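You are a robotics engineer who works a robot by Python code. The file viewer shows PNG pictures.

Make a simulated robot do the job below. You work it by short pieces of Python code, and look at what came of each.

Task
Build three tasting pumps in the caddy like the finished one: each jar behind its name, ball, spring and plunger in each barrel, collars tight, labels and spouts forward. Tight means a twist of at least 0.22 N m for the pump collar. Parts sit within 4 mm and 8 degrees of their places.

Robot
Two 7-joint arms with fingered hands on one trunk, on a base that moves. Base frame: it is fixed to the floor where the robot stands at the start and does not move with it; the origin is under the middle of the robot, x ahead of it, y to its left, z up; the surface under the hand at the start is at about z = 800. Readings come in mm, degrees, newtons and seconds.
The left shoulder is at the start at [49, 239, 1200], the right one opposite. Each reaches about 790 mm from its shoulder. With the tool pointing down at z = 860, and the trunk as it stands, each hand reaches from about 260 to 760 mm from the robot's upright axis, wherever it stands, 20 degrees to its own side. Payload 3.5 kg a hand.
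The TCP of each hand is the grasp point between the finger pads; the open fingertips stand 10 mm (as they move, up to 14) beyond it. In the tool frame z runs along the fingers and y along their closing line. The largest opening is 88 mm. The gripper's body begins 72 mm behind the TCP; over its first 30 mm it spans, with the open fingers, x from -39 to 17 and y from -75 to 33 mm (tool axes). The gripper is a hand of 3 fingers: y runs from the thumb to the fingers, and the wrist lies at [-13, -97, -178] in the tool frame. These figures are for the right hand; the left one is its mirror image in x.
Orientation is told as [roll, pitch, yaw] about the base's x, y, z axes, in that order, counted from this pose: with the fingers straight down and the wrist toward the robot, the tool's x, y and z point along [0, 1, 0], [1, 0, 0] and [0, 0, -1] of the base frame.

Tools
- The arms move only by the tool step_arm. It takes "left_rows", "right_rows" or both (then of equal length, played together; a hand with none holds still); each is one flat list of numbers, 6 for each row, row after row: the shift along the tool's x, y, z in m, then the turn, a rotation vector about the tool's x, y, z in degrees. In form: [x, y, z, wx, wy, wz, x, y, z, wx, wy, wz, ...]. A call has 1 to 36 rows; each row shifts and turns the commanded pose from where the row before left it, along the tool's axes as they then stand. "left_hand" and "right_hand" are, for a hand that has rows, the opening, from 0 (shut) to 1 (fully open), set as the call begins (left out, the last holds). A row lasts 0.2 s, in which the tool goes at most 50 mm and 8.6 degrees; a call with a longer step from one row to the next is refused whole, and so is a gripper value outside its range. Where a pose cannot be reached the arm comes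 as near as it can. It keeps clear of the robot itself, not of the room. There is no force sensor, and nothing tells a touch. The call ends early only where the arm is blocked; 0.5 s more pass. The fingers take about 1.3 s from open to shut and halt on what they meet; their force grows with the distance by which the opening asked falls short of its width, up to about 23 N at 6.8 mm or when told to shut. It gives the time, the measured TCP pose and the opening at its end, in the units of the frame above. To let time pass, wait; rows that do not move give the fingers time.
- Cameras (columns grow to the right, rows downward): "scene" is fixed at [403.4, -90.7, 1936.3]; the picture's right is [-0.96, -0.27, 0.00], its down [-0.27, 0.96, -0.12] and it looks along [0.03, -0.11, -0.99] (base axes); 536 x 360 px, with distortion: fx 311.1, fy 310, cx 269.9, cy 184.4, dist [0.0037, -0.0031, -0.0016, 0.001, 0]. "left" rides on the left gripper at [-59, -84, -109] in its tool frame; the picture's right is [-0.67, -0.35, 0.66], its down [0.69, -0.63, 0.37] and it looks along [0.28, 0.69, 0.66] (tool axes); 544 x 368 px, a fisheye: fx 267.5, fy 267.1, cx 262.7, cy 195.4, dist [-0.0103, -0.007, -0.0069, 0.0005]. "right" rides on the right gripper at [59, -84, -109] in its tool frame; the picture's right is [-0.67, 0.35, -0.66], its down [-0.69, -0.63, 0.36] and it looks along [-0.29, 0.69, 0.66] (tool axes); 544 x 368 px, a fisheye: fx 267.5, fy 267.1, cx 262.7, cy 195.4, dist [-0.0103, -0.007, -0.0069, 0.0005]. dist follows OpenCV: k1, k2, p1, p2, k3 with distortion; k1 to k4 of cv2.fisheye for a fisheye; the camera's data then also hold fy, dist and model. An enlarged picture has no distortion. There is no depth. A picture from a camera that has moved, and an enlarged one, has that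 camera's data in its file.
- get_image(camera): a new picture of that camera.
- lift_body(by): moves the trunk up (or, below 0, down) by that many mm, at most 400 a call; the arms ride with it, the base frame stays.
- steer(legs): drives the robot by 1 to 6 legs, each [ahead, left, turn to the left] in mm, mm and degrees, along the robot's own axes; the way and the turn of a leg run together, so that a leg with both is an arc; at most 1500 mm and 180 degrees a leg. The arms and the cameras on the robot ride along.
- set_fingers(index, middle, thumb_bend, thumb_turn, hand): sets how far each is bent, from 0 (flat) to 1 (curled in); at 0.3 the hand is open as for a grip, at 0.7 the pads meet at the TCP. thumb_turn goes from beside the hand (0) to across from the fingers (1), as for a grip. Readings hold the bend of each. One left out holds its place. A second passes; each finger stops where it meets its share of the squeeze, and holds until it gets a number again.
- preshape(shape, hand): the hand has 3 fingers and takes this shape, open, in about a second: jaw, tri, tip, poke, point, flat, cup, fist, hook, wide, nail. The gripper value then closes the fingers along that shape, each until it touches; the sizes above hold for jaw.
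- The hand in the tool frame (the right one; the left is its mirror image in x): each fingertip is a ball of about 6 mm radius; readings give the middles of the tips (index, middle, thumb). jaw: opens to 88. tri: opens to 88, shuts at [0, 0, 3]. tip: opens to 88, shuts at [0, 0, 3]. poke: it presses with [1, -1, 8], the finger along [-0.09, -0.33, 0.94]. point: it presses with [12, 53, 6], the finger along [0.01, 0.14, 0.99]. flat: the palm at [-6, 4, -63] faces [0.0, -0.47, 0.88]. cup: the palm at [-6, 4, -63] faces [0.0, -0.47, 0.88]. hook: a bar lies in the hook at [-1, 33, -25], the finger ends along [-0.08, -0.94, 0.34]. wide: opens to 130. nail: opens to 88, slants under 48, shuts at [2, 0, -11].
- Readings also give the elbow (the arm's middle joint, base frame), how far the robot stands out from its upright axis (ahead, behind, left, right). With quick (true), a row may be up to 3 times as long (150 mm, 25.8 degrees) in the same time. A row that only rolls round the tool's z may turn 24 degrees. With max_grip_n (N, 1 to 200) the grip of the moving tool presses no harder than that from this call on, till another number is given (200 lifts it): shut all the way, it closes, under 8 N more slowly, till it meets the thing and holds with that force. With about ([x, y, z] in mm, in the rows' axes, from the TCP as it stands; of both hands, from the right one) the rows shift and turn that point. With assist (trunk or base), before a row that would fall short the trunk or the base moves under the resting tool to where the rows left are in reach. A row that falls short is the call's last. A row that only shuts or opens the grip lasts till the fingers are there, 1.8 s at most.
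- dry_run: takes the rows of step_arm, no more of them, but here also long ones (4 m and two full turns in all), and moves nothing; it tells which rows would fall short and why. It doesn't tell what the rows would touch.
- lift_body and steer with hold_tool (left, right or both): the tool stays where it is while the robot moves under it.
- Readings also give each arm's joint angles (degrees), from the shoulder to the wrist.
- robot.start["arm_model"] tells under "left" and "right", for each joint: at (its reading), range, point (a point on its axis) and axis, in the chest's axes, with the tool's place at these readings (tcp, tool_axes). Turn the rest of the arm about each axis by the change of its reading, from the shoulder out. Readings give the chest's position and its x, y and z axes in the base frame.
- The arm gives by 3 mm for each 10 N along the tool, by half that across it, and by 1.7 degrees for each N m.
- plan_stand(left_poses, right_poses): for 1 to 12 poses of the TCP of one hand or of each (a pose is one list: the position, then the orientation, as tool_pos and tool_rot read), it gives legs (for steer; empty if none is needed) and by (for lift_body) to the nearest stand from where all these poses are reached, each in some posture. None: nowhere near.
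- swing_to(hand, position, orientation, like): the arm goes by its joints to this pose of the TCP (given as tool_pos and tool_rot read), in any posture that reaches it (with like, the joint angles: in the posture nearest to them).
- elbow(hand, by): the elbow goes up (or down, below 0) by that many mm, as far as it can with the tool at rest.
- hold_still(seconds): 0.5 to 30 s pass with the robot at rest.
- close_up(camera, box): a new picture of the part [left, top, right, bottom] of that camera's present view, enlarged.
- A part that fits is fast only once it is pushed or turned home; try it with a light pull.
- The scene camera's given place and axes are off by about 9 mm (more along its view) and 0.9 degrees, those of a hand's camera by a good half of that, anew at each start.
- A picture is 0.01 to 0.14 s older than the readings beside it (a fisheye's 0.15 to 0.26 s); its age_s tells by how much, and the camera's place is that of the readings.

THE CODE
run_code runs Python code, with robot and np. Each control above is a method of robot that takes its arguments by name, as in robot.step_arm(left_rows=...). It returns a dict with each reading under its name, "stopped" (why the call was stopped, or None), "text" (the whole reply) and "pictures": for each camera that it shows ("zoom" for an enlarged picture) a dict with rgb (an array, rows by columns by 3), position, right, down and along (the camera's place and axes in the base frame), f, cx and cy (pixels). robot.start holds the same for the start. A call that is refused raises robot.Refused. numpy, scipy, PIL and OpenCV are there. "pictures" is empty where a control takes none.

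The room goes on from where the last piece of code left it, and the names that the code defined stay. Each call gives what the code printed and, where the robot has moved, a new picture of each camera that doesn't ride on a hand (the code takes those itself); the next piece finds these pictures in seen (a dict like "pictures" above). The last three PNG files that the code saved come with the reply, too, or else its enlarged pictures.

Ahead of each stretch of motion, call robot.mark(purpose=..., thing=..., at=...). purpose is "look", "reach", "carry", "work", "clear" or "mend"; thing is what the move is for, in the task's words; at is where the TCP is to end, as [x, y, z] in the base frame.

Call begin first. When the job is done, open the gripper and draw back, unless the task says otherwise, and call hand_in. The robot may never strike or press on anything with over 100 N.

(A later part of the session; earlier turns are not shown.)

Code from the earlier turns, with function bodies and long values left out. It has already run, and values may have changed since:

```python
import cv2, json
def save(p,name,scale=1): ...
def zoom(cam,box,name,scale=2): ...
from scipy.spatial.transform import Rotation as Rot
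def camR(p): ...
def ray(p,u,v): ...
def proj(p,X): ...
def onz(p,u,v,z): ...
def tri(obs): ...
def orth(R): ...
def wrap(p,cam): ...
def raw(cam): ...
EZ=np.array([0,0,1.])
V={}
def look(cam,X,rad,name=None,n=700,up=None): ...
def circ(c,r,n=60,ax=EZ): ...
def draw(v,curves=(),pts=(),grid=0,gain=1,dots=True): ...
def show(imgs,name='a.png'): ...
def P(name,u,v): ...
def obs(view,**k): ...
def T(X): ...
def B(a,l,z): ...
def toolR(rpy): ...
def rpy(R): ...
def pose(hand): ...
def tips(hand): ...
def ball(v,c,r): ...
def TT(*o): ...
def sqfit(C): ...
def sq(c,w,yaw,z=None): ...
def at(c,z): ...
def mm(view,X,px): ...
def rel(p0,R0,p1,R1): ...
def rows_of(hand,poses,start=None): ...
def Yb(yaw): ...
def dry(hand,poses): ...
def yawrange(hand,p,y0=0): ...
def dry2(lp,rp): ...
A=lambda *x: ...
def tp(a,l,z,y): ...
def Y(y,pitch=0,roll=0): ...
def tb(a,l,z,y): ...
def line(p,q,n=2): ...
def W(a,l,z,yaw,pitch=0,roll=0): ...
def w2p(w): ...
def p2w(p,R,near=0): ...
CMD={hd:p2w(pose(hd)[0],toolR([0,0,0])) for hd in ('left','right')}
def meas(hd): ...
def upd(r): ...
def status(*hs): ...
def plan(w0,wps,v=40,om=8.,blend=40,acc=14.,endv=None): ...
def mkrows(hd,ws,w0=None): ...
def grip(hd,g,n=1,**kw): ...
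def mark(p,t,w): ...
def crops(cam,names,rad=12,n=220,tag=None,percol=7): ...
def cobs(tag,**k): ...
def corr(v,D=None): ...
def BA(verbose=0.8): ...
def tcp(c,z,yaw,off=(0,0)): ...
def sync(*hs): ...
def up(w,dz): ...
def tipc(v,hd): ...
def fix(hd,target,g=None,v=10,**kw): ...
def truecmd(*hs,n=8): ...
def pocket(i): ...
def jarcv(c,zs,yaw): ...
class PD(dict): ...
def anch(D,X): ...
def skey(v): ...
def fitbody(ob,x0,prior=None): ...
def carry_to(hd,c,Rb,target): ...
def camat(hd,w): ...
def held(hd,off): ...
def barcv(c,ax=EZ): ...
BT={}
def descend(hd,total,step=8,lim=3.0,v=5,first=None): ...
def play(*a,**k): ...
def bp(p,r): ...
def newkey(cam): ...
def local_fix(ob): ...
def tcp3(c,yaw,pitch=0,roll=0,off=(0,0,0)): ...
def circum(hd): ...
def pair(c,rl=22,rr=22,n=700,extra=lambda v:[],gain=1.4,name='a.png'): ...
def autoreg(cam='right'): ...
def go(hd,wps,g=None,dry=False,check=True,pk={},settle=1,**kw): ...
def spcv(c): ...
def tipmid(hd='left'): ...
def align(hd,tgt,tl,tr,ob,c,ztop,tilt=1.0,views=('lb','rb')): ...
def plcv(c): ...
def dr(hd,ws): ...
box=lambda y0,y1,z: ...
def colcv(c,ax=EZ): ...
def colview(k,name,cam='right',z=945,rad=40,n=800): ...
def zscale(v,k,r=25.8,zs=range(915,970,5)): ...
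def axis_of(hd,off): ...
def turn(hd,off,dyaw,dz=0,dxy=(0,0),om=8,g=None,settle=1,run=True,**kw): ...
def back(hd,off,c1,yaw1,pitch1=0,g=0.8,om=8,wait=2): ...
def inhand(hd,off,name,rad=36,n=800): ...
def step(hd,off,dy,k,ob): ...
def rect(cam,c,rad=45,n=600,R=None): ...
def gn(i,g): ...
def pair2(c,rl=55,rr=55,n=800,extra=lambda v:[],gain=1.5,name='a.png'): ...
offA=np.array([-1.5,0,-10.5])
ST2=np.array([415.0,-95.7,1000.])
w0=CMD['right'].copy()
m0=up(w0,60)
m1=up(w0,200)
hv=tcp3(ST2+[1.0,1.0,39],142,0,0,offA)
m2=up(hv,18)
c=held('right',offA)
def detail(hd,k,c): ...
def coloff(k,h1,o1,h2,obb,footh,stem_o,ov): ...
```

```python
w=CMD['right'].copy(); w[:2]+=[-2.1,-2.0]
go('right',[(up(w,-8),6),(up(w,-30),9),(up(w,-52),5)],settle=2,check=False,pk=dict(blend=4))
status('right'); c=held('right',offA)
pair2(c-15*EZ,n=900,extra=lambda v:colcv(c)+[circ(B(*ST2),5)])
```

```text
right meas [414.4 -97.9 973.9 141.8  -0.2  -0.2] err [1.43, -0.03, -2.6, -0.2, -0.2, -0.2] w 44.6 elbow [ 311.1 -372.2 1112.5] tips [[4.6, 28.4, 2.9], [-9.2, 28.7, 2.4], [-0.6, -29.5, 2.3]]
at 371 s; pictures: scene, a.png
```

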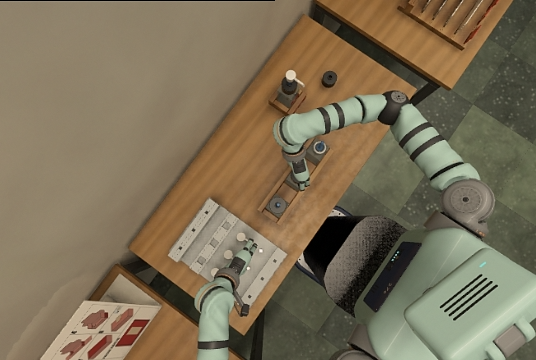

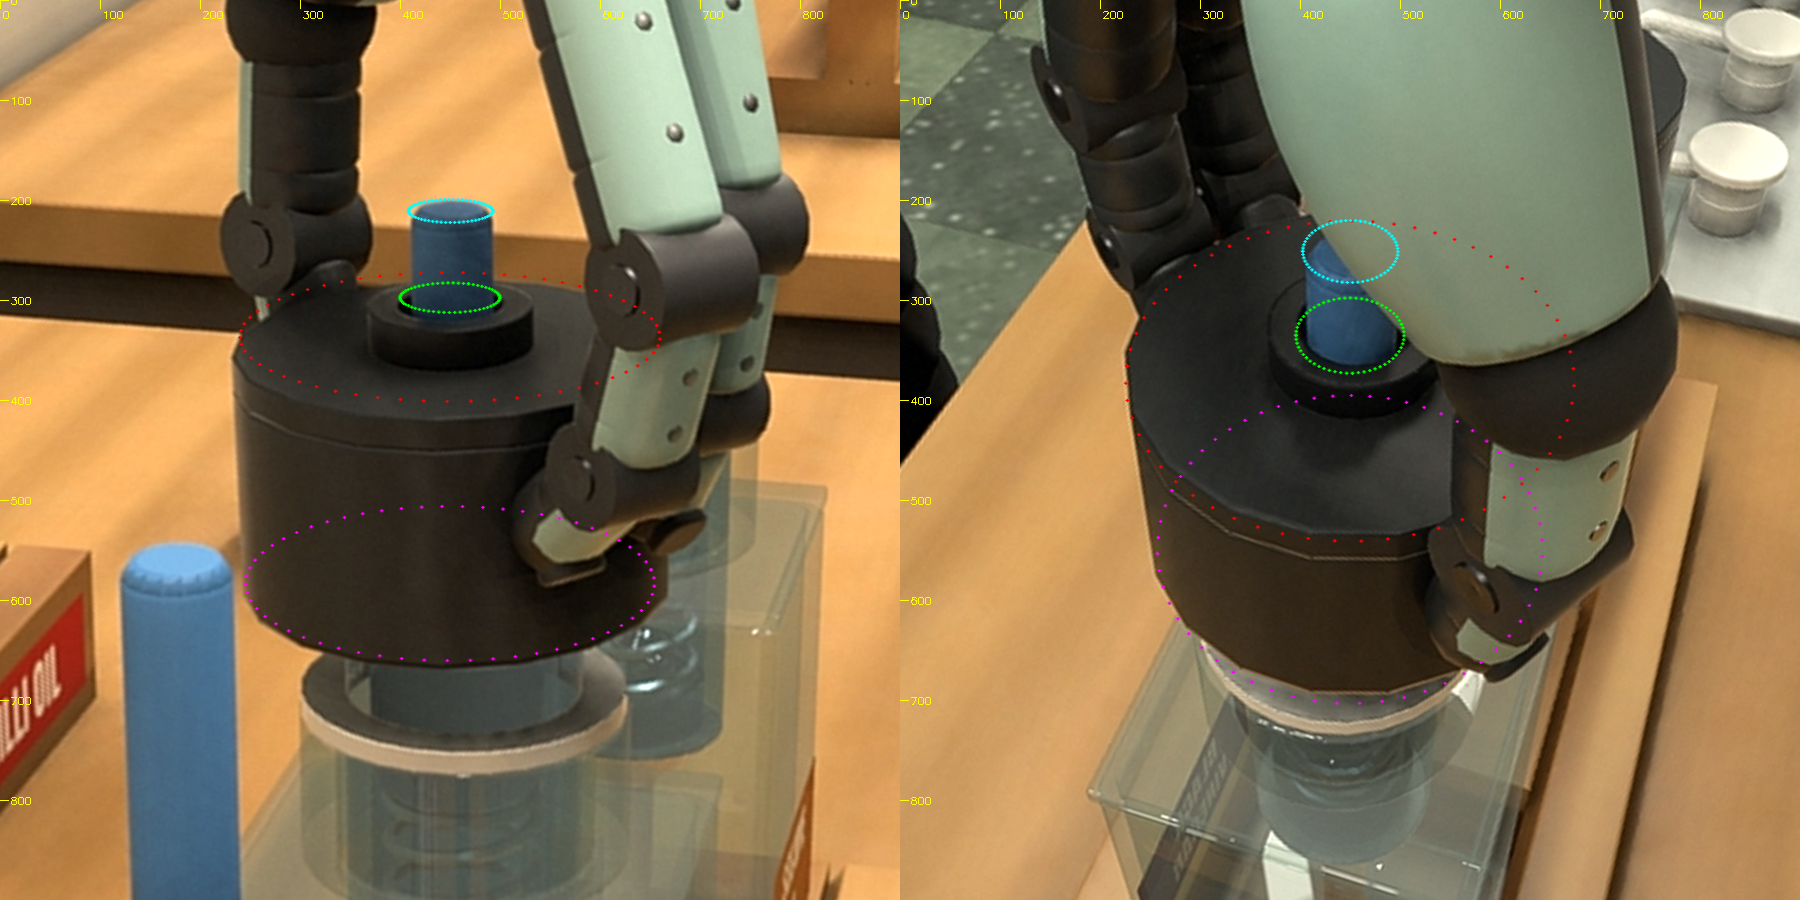

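```python
w=CMD['right'].copy(); w[:2]+=[-1.6,0]
go('right',[(up(w,-8),6),(up(w,-18),7),(up(w,-29),4)],settle=2,check=False,pk=dict(blend=3))
status('right'); print(axis_of('right',offA)); newkey('right'); newkey('left')
va=colview(2,'cd','left')
show([draw(va,zscale(va,2),grid=100,gain=1.8),draw(inhand('right',offA,'i1'),grid=100,gain=1.8)])
```

```text
right meas [409.9 -98.  949.4 141.9   0.   -0.2] err [-1.52, -0.11, 1.9, -0.1, 0.0, -0.2] w 44.6 elbow [ 309.3 -367.2 1096.4] tips [[5.5, 27.8, 4.0], [-9.2, 28.7, 2.4], [0.9, -29.5, 3.4]]
[412.3 -96.7 958. ]
at 373 s; pictures: scene, a.png
```

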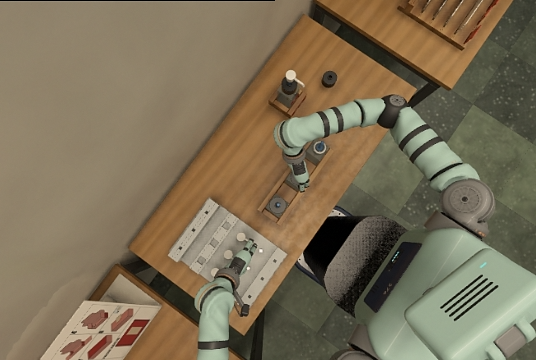

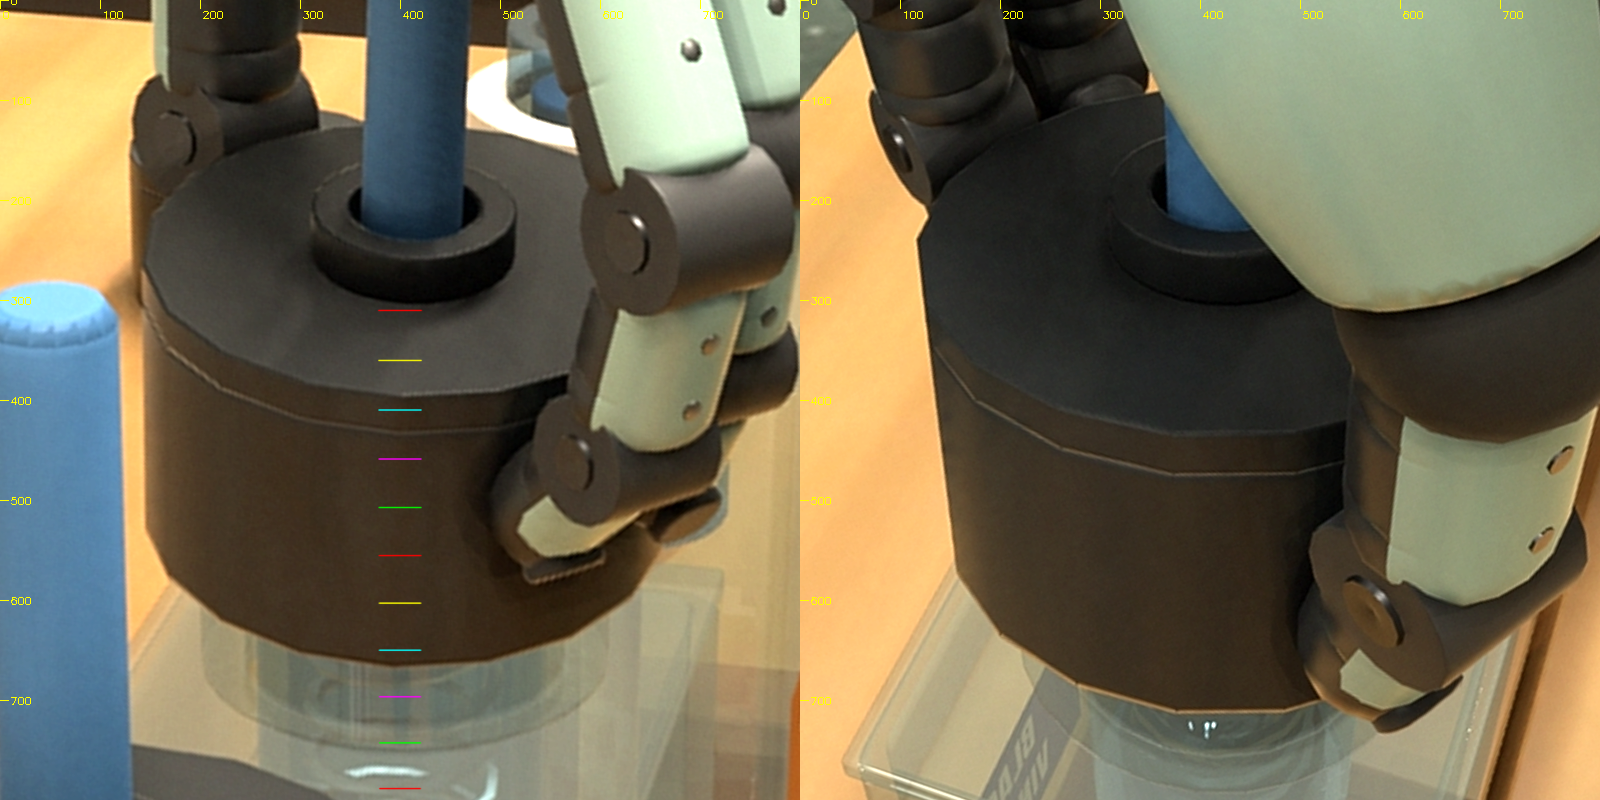

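```python
cc=B(413.7,-95.7,958.7)
ex=lambda v:[circ(cc,25.8),circ(cc-30.7*EZ,25.8),circ(B(413.7,-95.7,915.7),20.5),np.array([B(413.7+i*29,-95.7+j*29,915.7) for i,j in [(1,1),(1,-1),(-1,-1),(-1,1),(1,1)]]),circ(B(414.6,-94.4,1000),5)]
pair2(B(413.7,-95.7,935),75,75,n=900,extra=ex,gain=1.5)
show([draw(look('scene',B(413.7,-95.7,935),70,n=700),ex(0),gain=1.3)],'b.png')
```

```text
at 373 s; pictures: a.png, b.png
```

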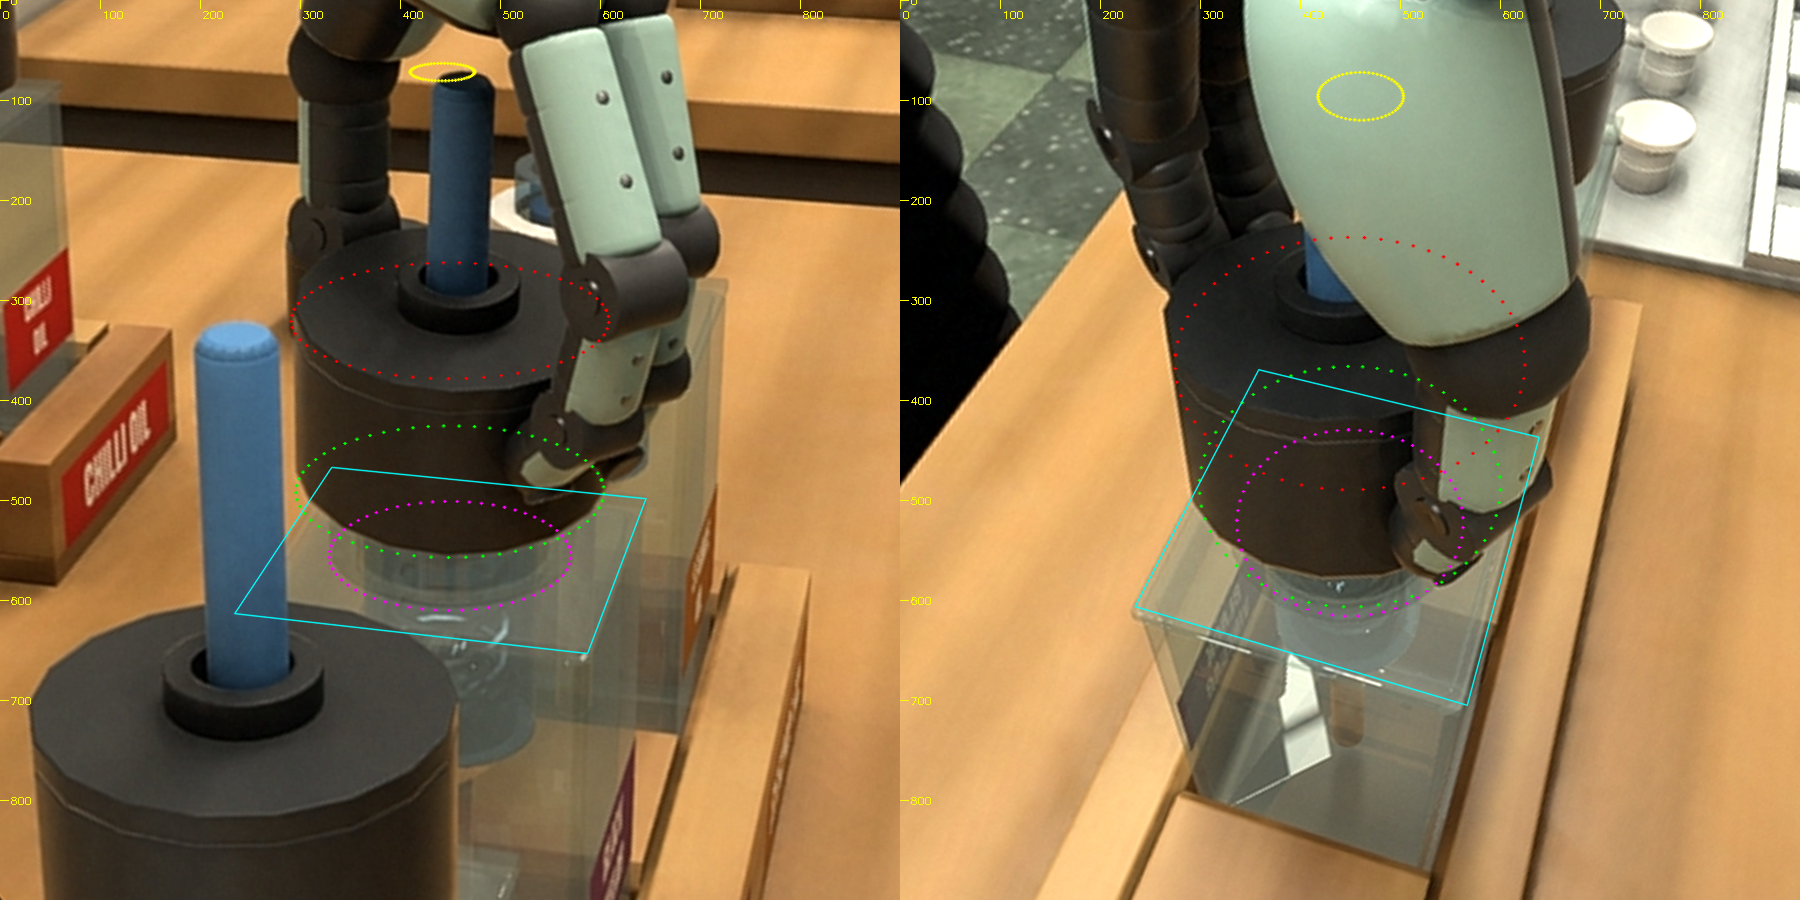

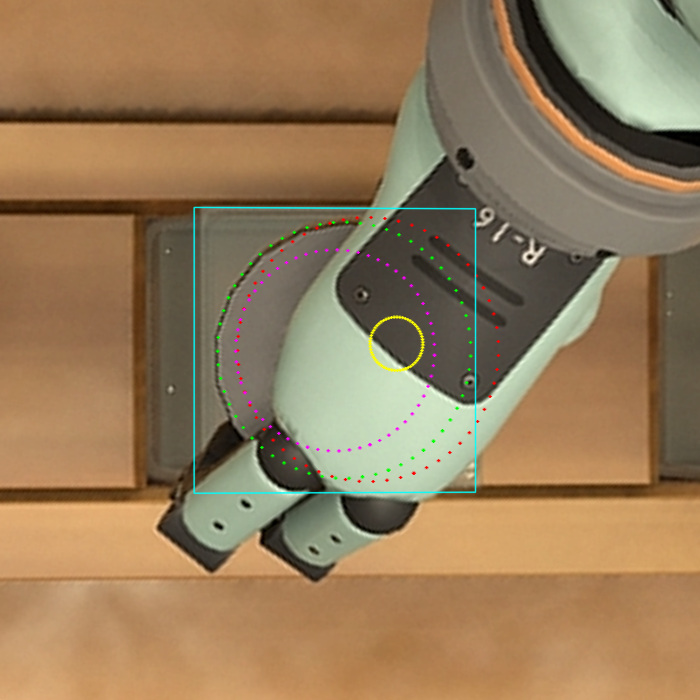

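```python
mark('mend','collar',CMD['right'])
w=CMD['right'].copy(); w[:3]+=[0.5,-2.0,11]
go('right',[(w,4)],settle=2,check=False); status('right')
cc=B(413.7,-95.7,969)
pair2(B(413.7,-95.7,950),50,50,n=900,extra=ex,gain=1.7)
show([draw(look('scene',B(413.7,-95.7,935),70,n=700),ex(0),gain=1.3)],'b.png')
```

```text
right meas [ 411.  -100.6  958.6  141.9   -0.2   -0.1] err [-0.86, -0.67, 0.1, -0.1, -0.2, -0.1] w 44.1 elbow [ 310.4 -368.6 1104.8] tips [[5.3, 27.3, 2.9], [-10.1, 28.3, 2.8], [0.9, -29.5, 3.4]]
at 374 s; pictures: scene, a.png, b.png
```

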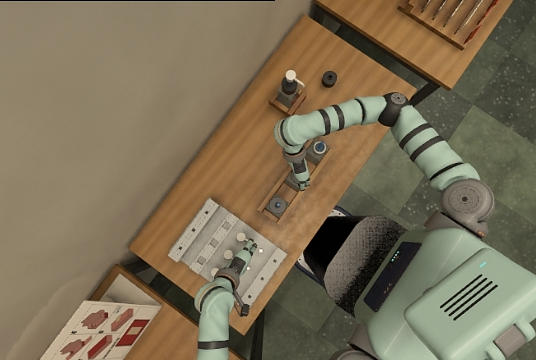

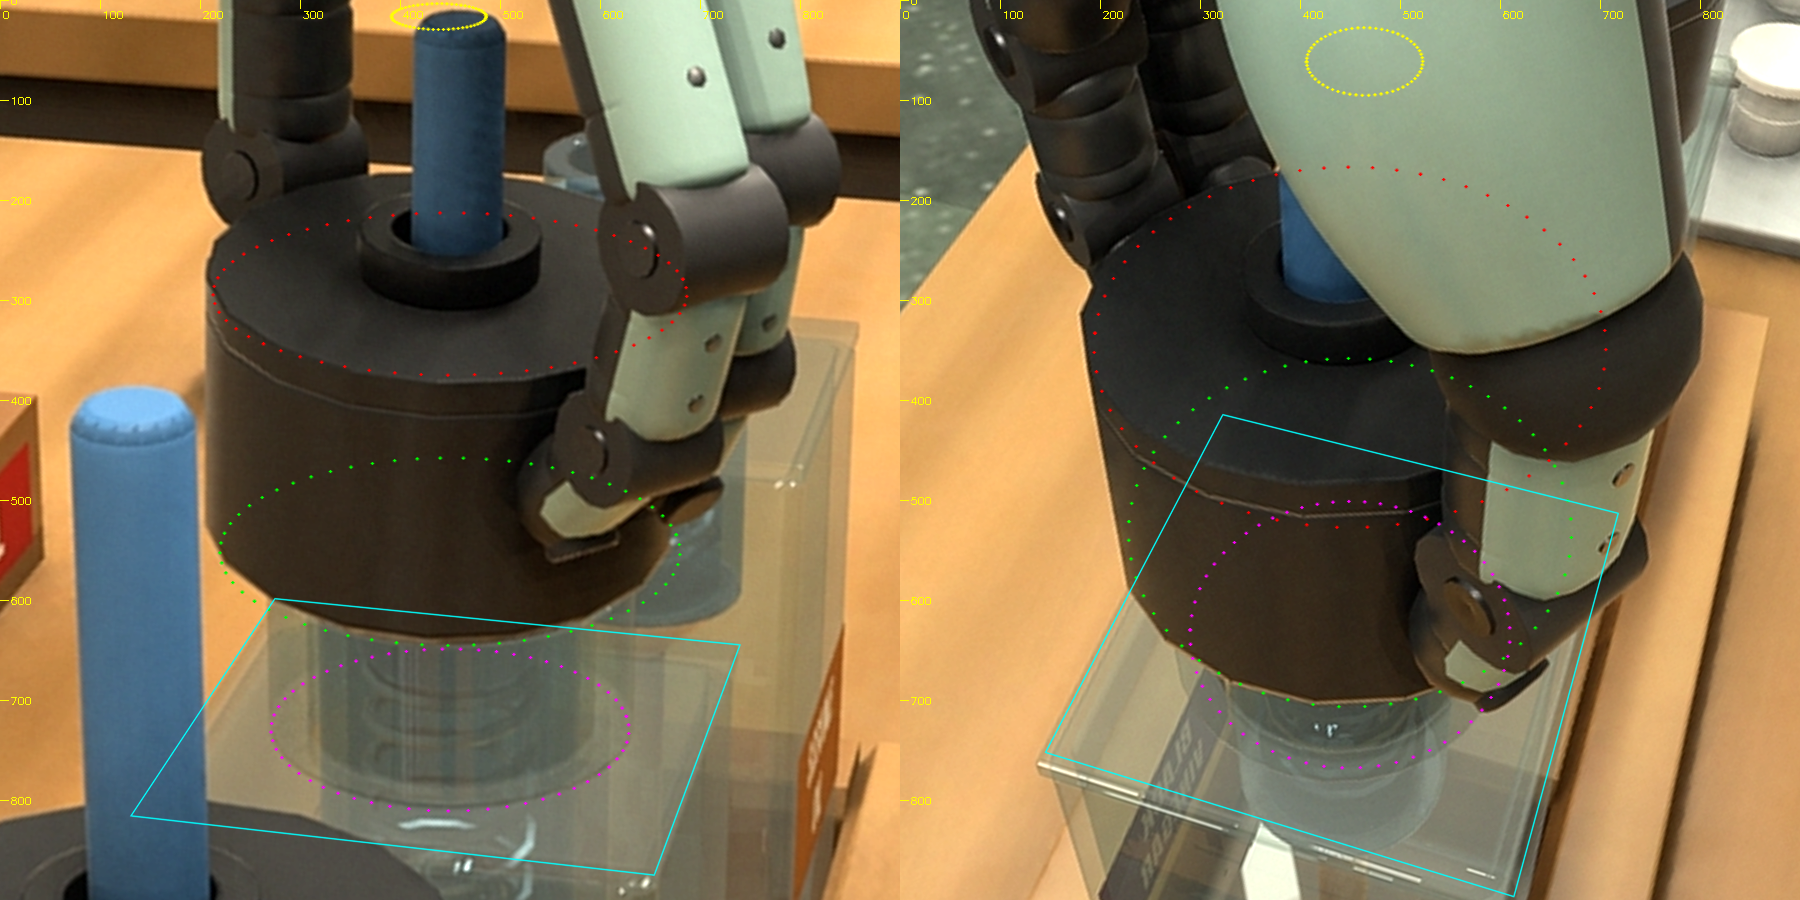

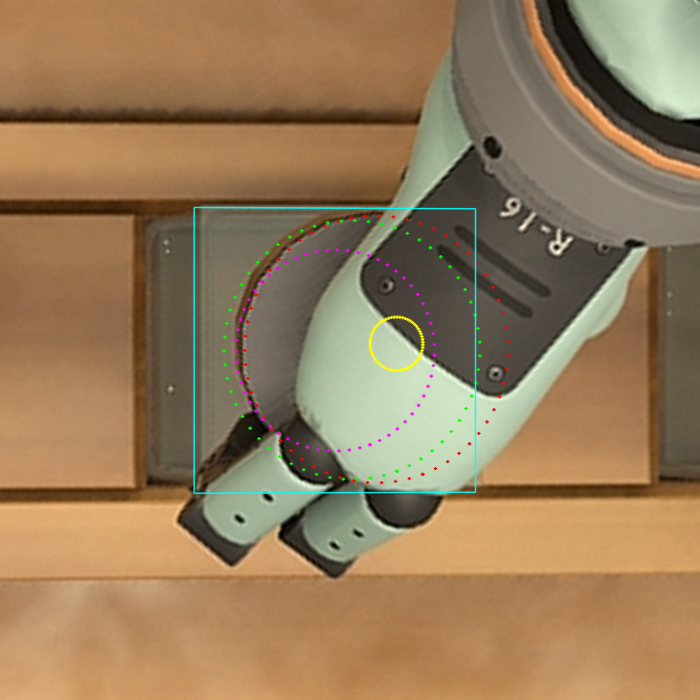

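```python
Rb=Rot.from_euler('x',-5.0,degrees=True).as_matrix()
w=carry_to('right',np.array([414.6,-94.8,970.7]),Rb,np.array([414.0,-96.5,970.0])); print(w,w-CMD['right'])
go('right',[(w,3)],settle=2,check=False,pk=dict(om=3,v=10)); status('right')
cc=B(413.7,-95.7,970)
pair2(B(413.7,-95.7,950),50,50,n=900,extra=ex,gain=1.7)
show([draw(look('scene',B(413.7,-95.7,935),70,n=700),ex(0),gain=1.3)],'b.png')
```

```text
[ 411.3 -100.5  957.4  142.1   -3.1   -3.9] [-0.6 -0.6 -1.1  0.1 -3.1 -3.9]
right meas [ 410.7 -102.1  957.6  142.    -3.1   -4. ] err [-0.53, -1.64, 0.2, -0.11, -0.02, -0.06] w 44.0 elbow [ 301.6 -378.7 1095.8] tips [[5.3, 27.3, 2.9], [-10.1, 28.3, 2.8], [-0.7, -29.9, 2.1]]
at 376 s; pictures: scene, a.png, b.png
```

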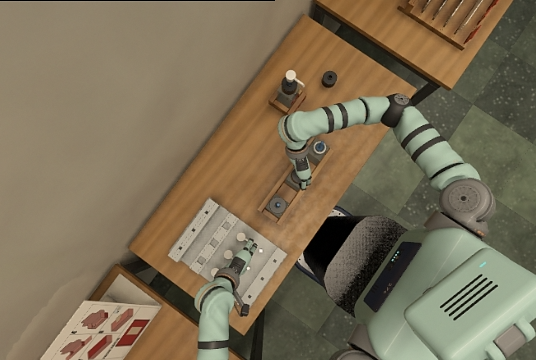

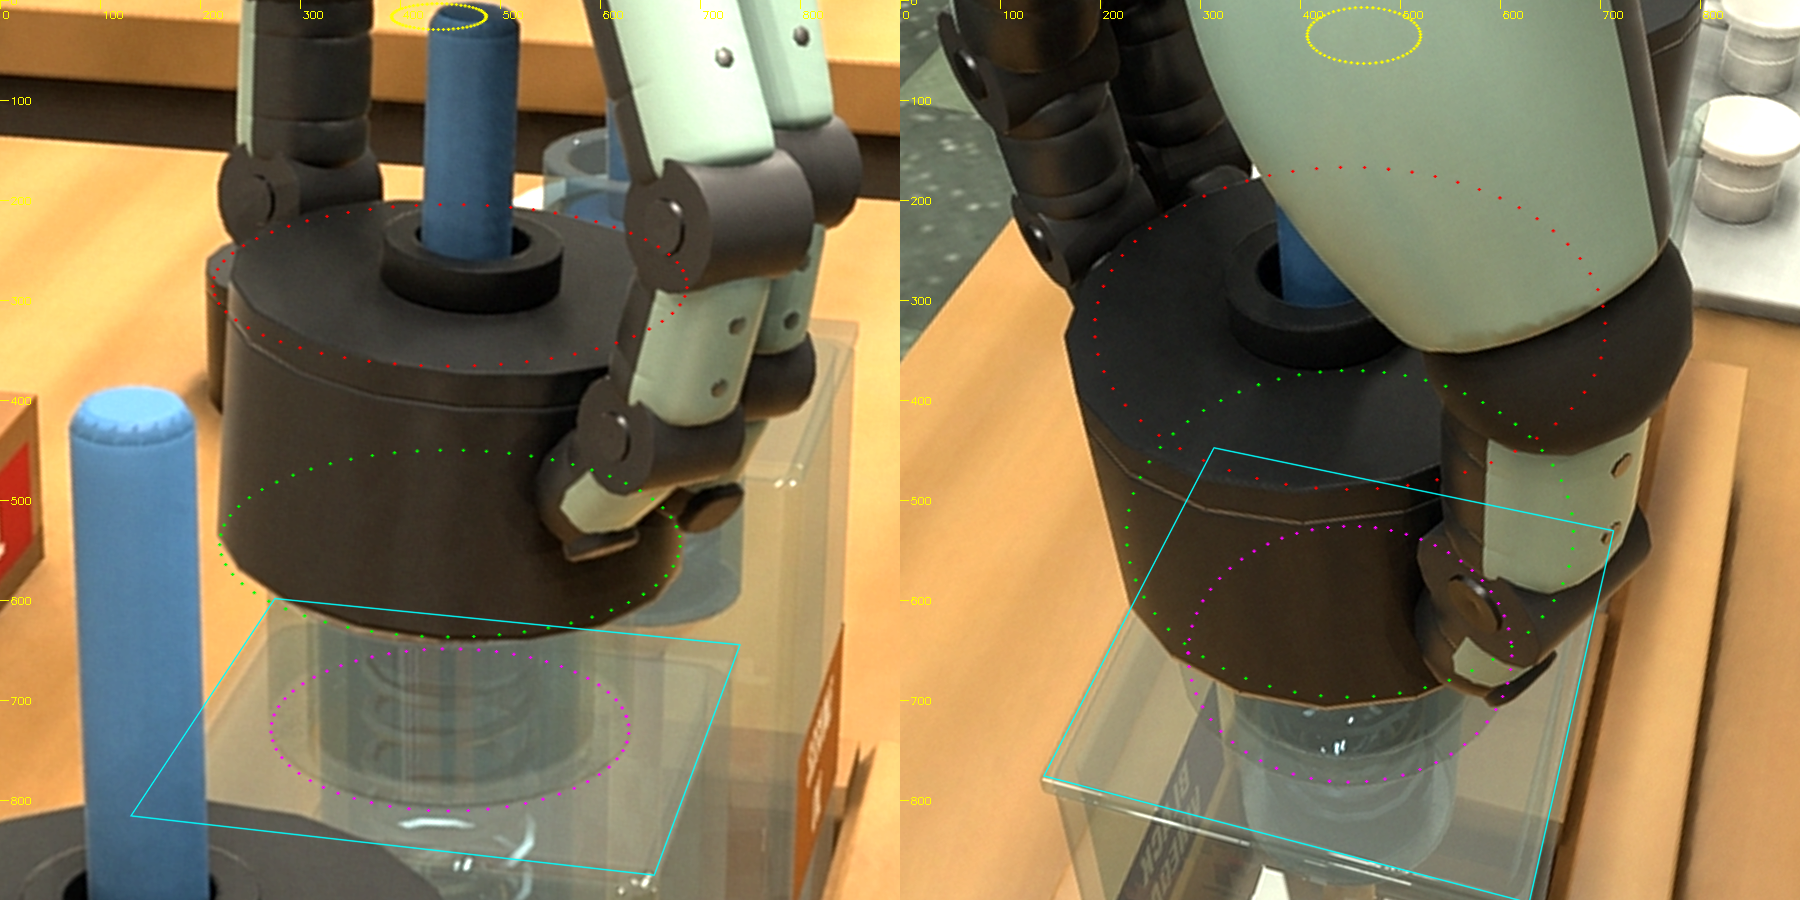

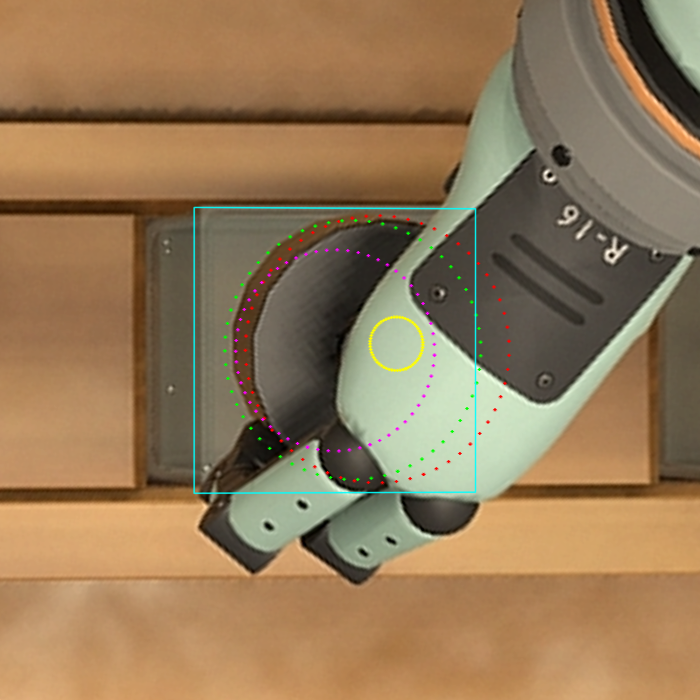

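```python
Rb=Rot.from_euler('y',-2.5,degrees=True).as_matrix()
w=carry_to('right',np.array([413.7,-97.2,939]),Rb,np.array([413.9,-96.9,939.0])); print(w,w-CMD['right'])
mark('carry','collar',up(w,-13))
go('right',[(w,2),(up(w,-8),3)],settle=2,check=False,pk=dict(om=3,v=10,blend=1)); status('right')
cc=B(413.7,-95.7,962)
pair2(B(413.7,-95.7,950),50,50,n=900,extra=ex,gain=1.7)
show([draw(look('scene',B(413.7,-95.7,935),70,n=700),ex(0),gain=1.3)],'b.png')
```

```text
[ 412.3 -100.2  957.5  142.    -5.    -2.4] [ 1.   0.3  0.1 -0.1 -2.   1.5]
right meas [ 412.6 -100.7  949.1  141.9   -5.5   -2.3] err [0.29, -0.52, -0.39, -0.1, -0.45, 0.1] w 43.6 elbow [ 303.8 -370.1 1090.1] tips [[5.3, 27.3, 2.9], [-9.3, 27.5, 3.4], [-0.8, -29.2, 1.9]]
at 378 s; pictures: scene, a.png, b.png
```

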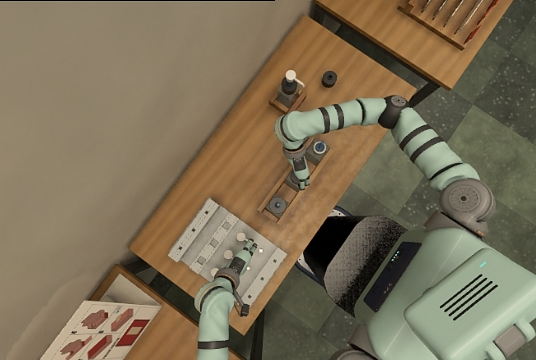

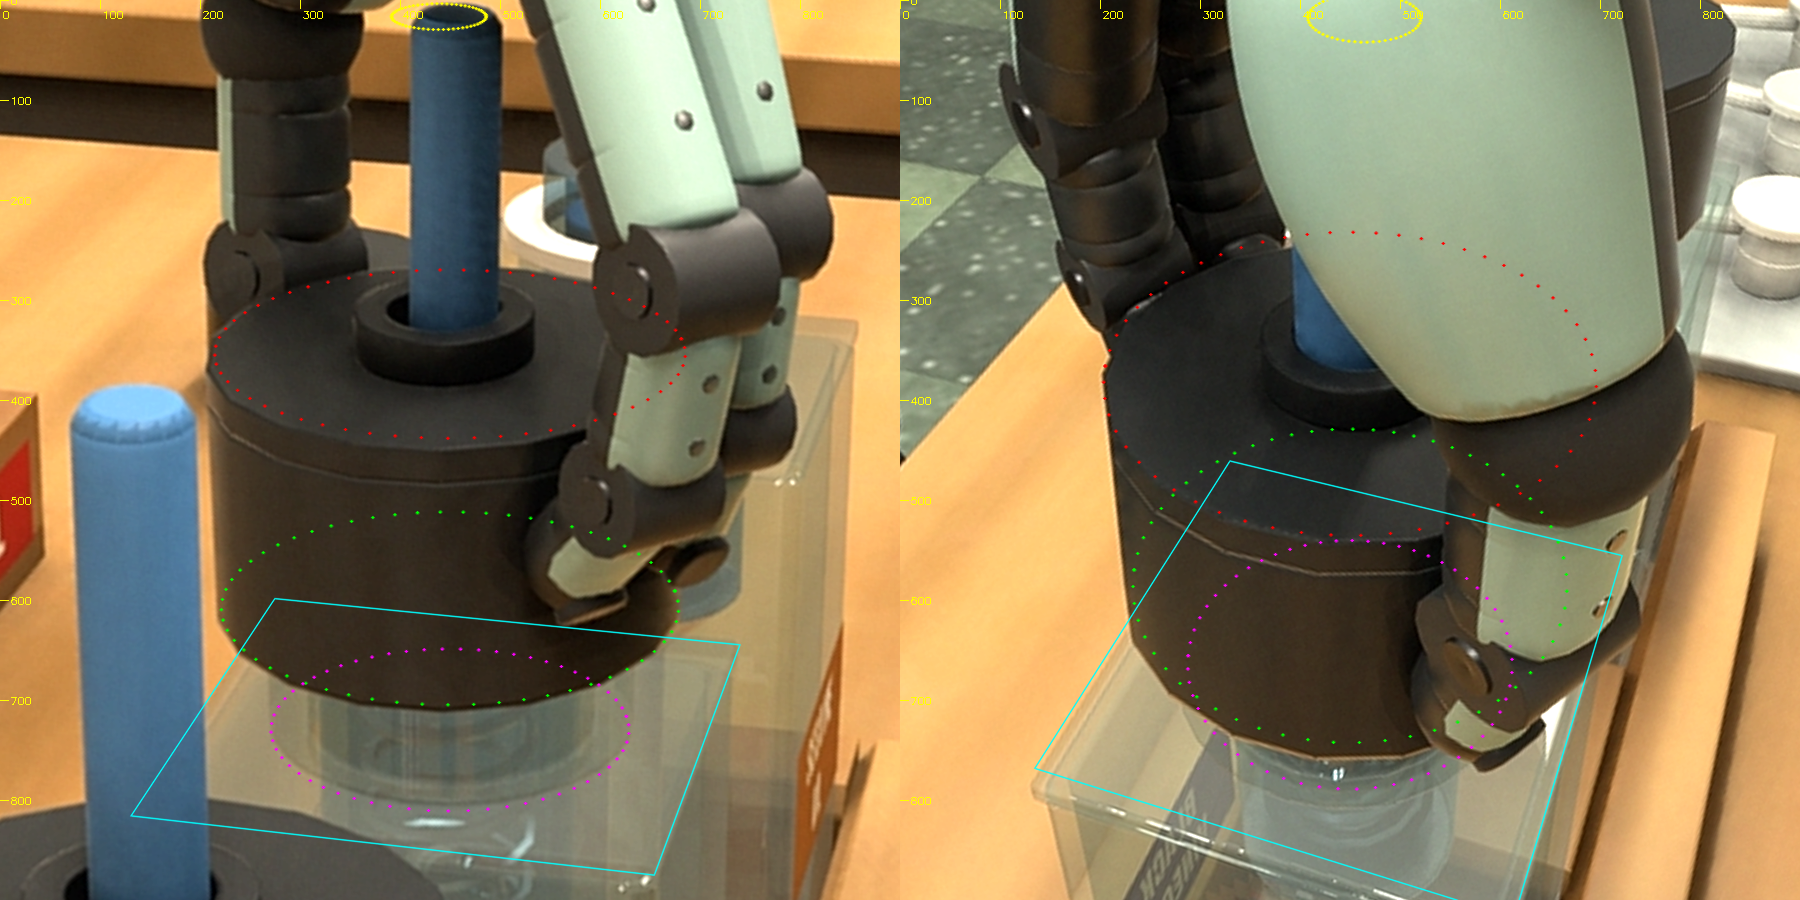

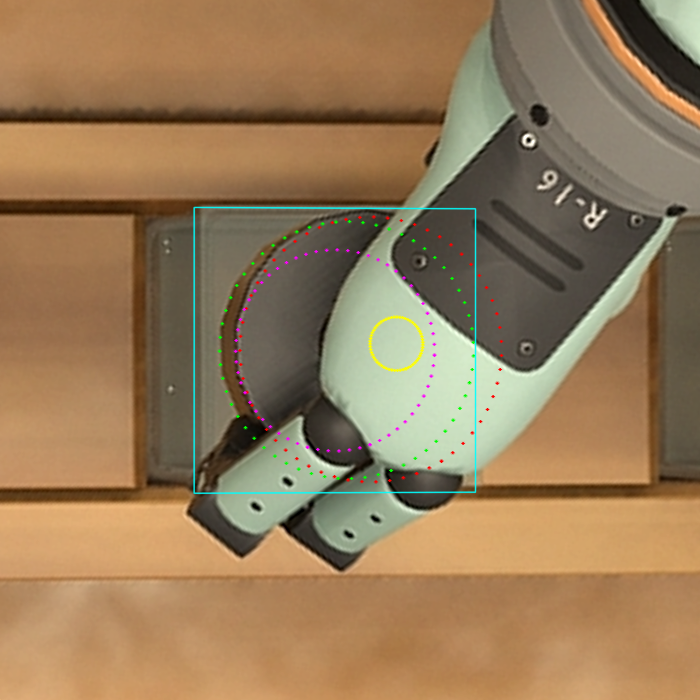

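```python
p,R=w2p(CMD['right']); print(R.T@(B(414.1,-95.9,961.3)-p))
go('right',[(up(CMD['right'],-5.5),3)],settle=2,check=False); status('right'); newkey('left'); newkey('right')
va=colview(2,'cd','left')
show([draw(va,zscale(va,2),grid=100,gain=1.8),draw(inhand('right',offA,'i1'),grid=100,gain=1.8)])
offA=np.array([-3.0,0.5,-11.5])
print(axis_of('right',offA))
play(right=turn('right',offA,-168,dz=-1.5,run=False),dry=True)
```

```text
[ -5.    2.2 -11.5]
right meas [ 412.4 -100.7  945.6  141.9   -5.4   -2.5] err [0.16, -0.46, 1.61, -0.1, -0.35, -0.1] w 43.7 elbow [ 306.4 -373.5 1086.9] tips [[5.3, 27.3, 2.9], [-9.3, 27.5, 3.4], [1.5, -29.7, 1.9]]
[414.2 -98.5 955.6]
dry 23 rows (every 1): every row is in reach
at 379 s; pictures: scene, a.png
```

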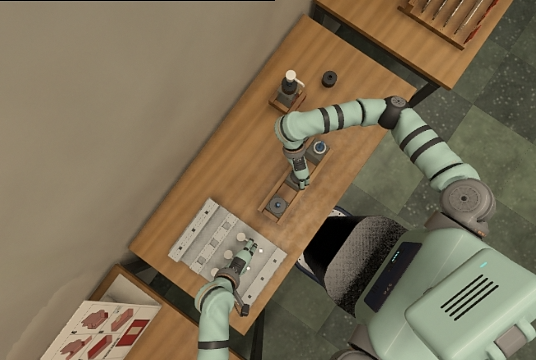

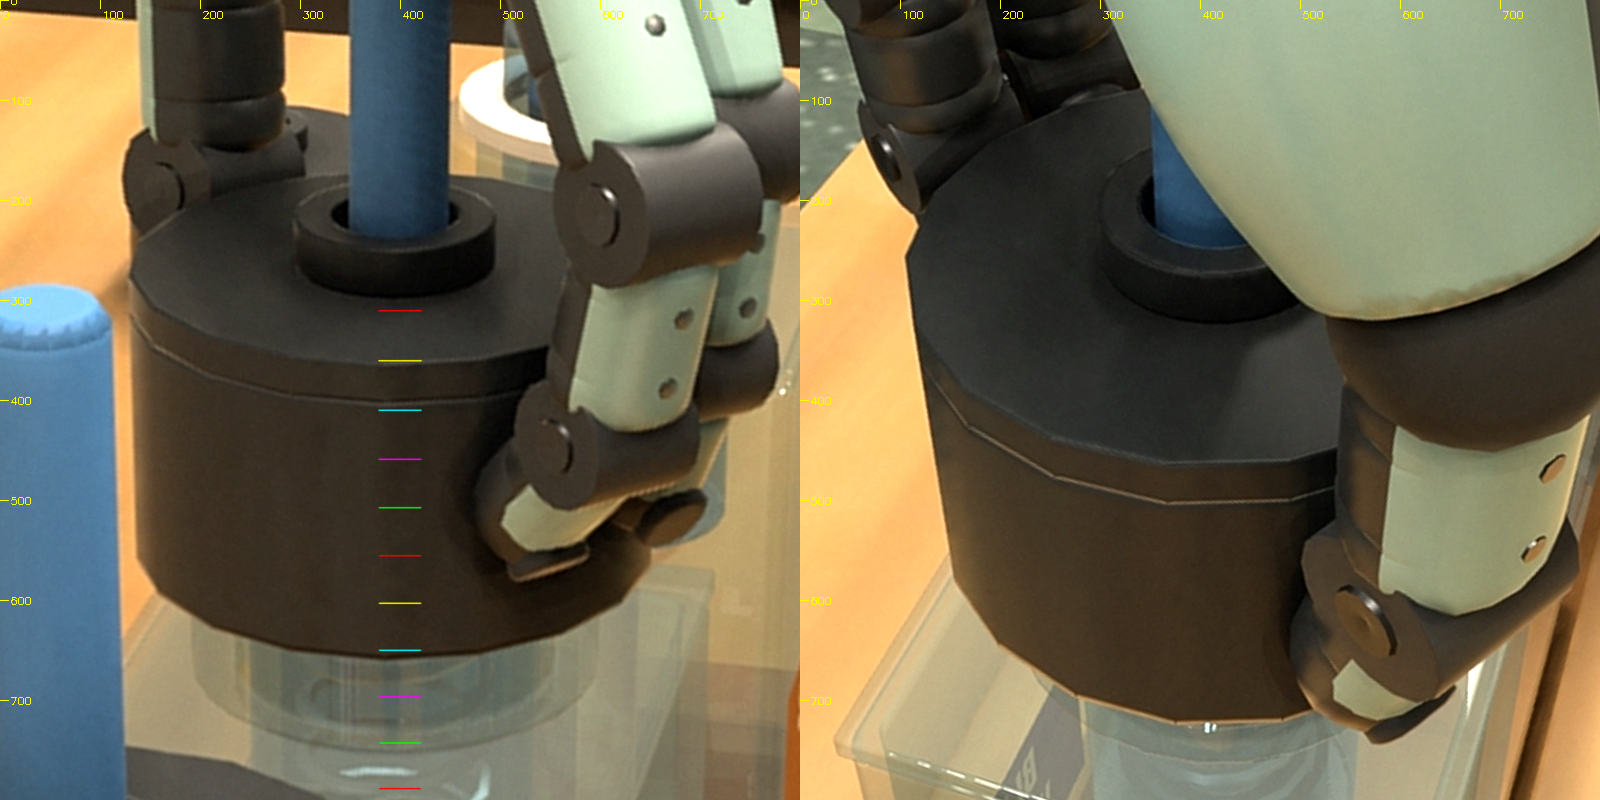

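```python
offA=np.array([-3.5,1.0,-11.5]); print(axis_of('right',offA))
mark('work','collar',CMD['right'])
turn('right',offA,-168,dz=-1.2,settle=2); status('right'); newkey('left'); newkey('right')
def report(hd,k,off,prev=None):
    ob='left' if hd=='right' else 'right'
    vb=colview(k,'cd',ob); cc=B(BT[k][0],BT[k][1],935)
    sq_=np.array([B(BT[k][0]+i*29,BT[k][1]+j*29,915.7) for i,j in [(1,1),(1,-1),(-1,-1),(-1,1),(1,1)]])
    s=draw(look('scene',cc,70,n=640),[circ(cc+20*EZ,25.8),sq_],gain=1.3)
    im=[cv2.resize(draw(v,zscale(v,k),grid=100,gain=1.8),(640,640)) for v in ([prev] if prev else [])+[vb]]
    show(im+[s],'a.png'); return vb
i0=V['i1']; vb=report('right',2,offA,va)
show([draw(i0,grid=100,gain=1.8),draw(inhand('right',offA,'i1'),grid=100,gain=1.8)],'b.png')
```

```text
[414.2 -97.8 955.7]
right meas [414.8 -95.6 942.7 -26.1  -5.1  -2.1] err [-0.67, -0.47, -0.09, -0.1, -0.05, 0.3] w 43.8 elbow [ 170.9 -216.   921.4] tips [[4.8, 28.0, 3.0], [-9.3, 27.5, 3.4], [0.9, -29.4, 2.0]]
at 384 s; pictures: scene, a.png, b.png
```

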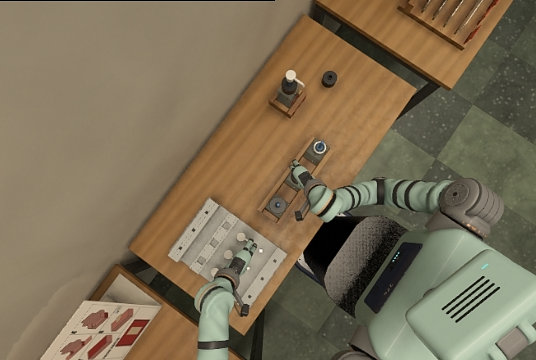

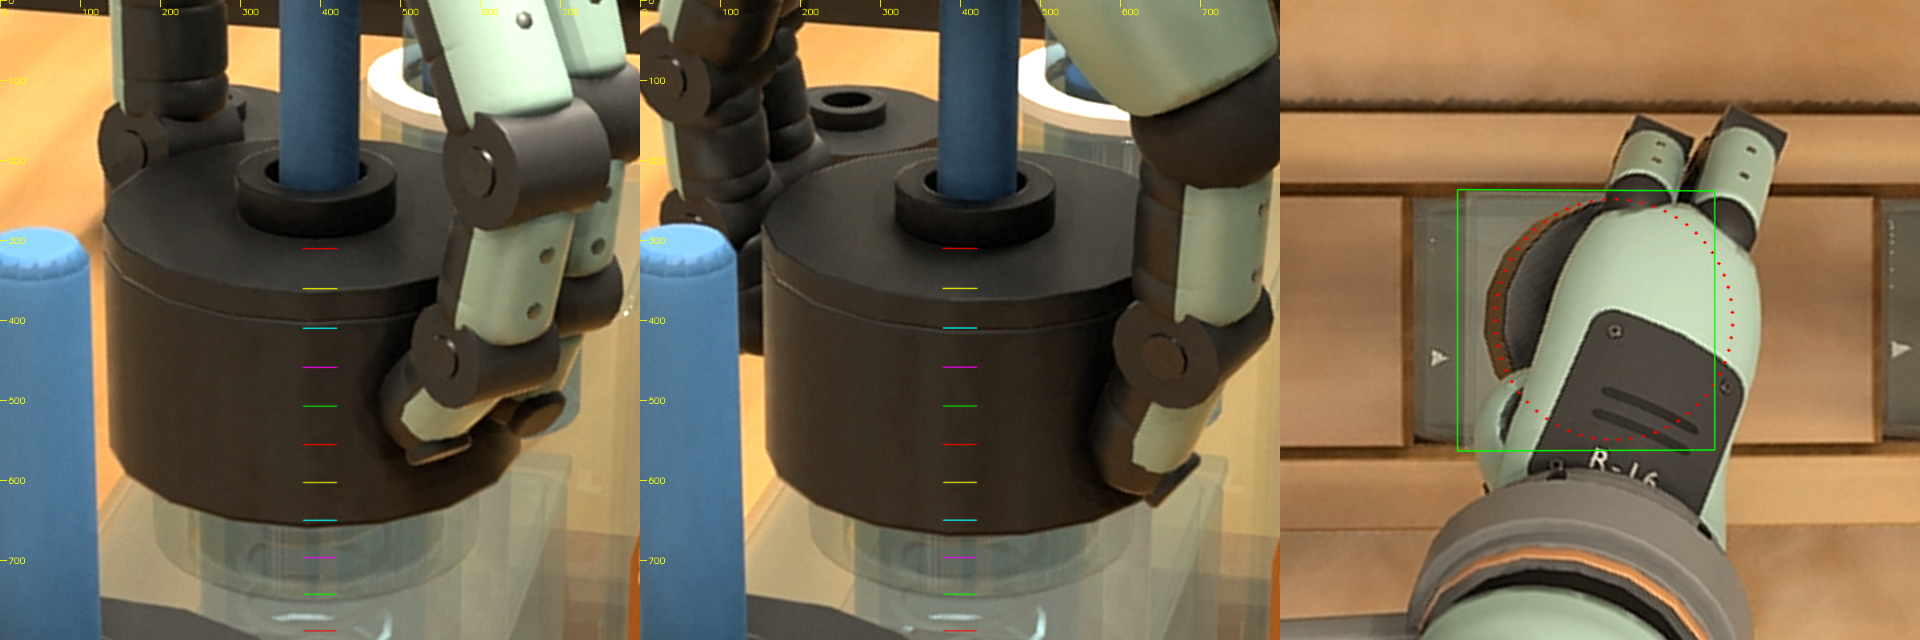

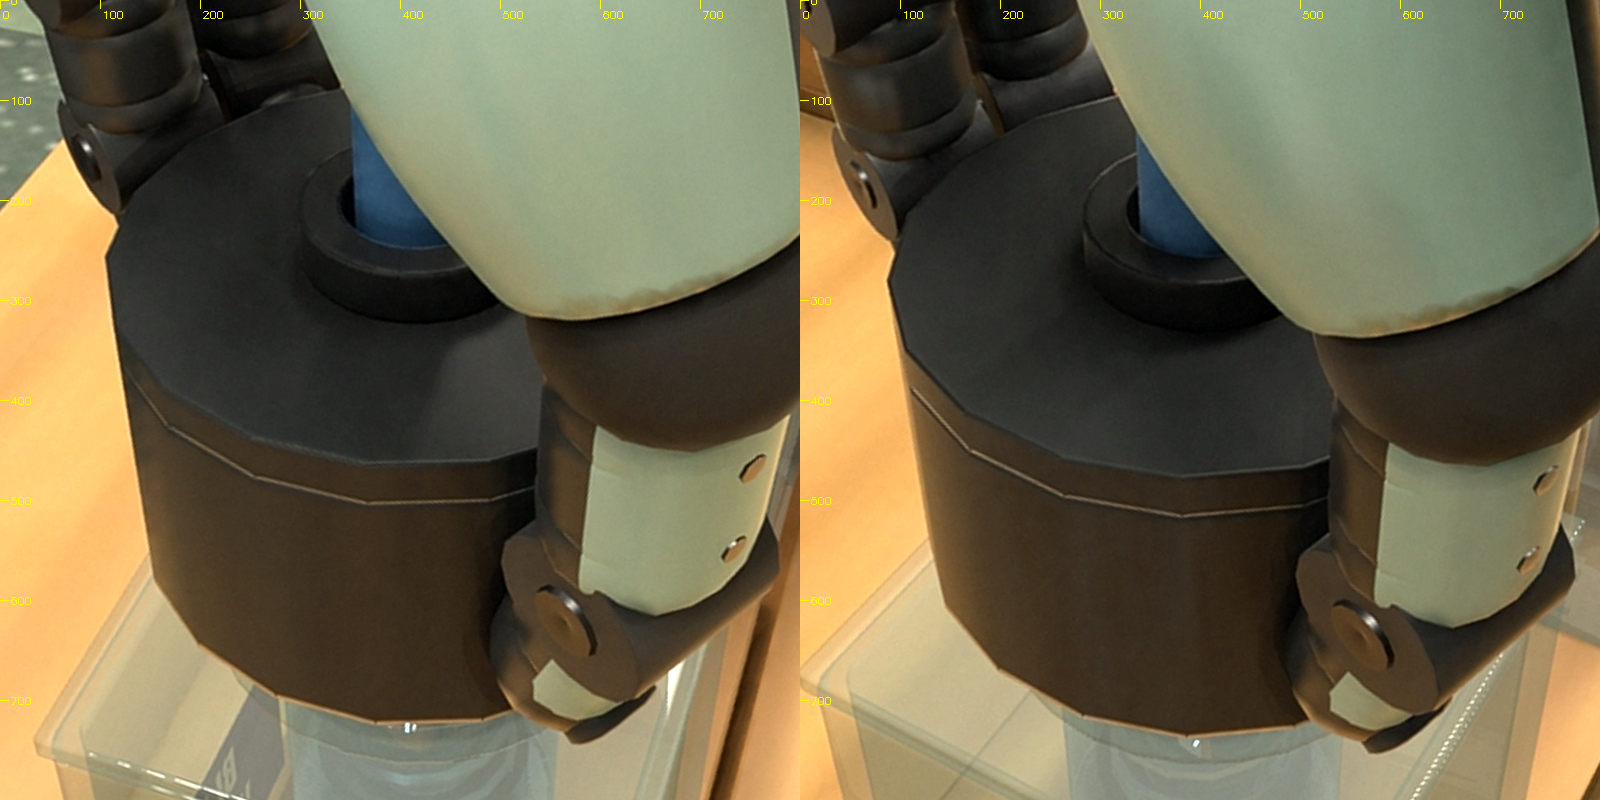

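```python
offA=np.array([-3.3,0.5,-10.5])
r=back('right',offA,(414.6,-97.0,957.5),178,wait=2)
if r is not None:
    status('right'); newkey('left'); newkey('right'); v1=colview(2,'cd','left')
    vk=colview(1,'ck','left')
    show([draw(v1,zscale(v1,2),grid=100,gain=1.8),draw(vk,zscale(vk,1),grid=100,gain=1.8)],'a.png')
    show([draw(inhand('right',offA,'i1',rad=45),[circ(held('right',offA),25.8)],grid=100,gain=1.8)],'b.png')
    print(play(right=turn('right',offA,-204,dz=-2.3,run=False),dry=True))
```

```text
dry 30 rows (every 1): every row is in reach
right meas [414.9 -99.9 947.6 177.8  -0.2  -0.2] err [-0.07, 0.46, 0.6, -0.2, -0.2, -0.2] w 70.3 elbow [ 335.1 -324.  1127.9] tips [[6.8, 41.0, 2.5], [-10.1, 40.7, 3.2], [0.0, -42.0, 2.2]]
dry 28 rows (every 1): every row is in reach
True
at 392 s; pictures: scene, a.png, b.png
```

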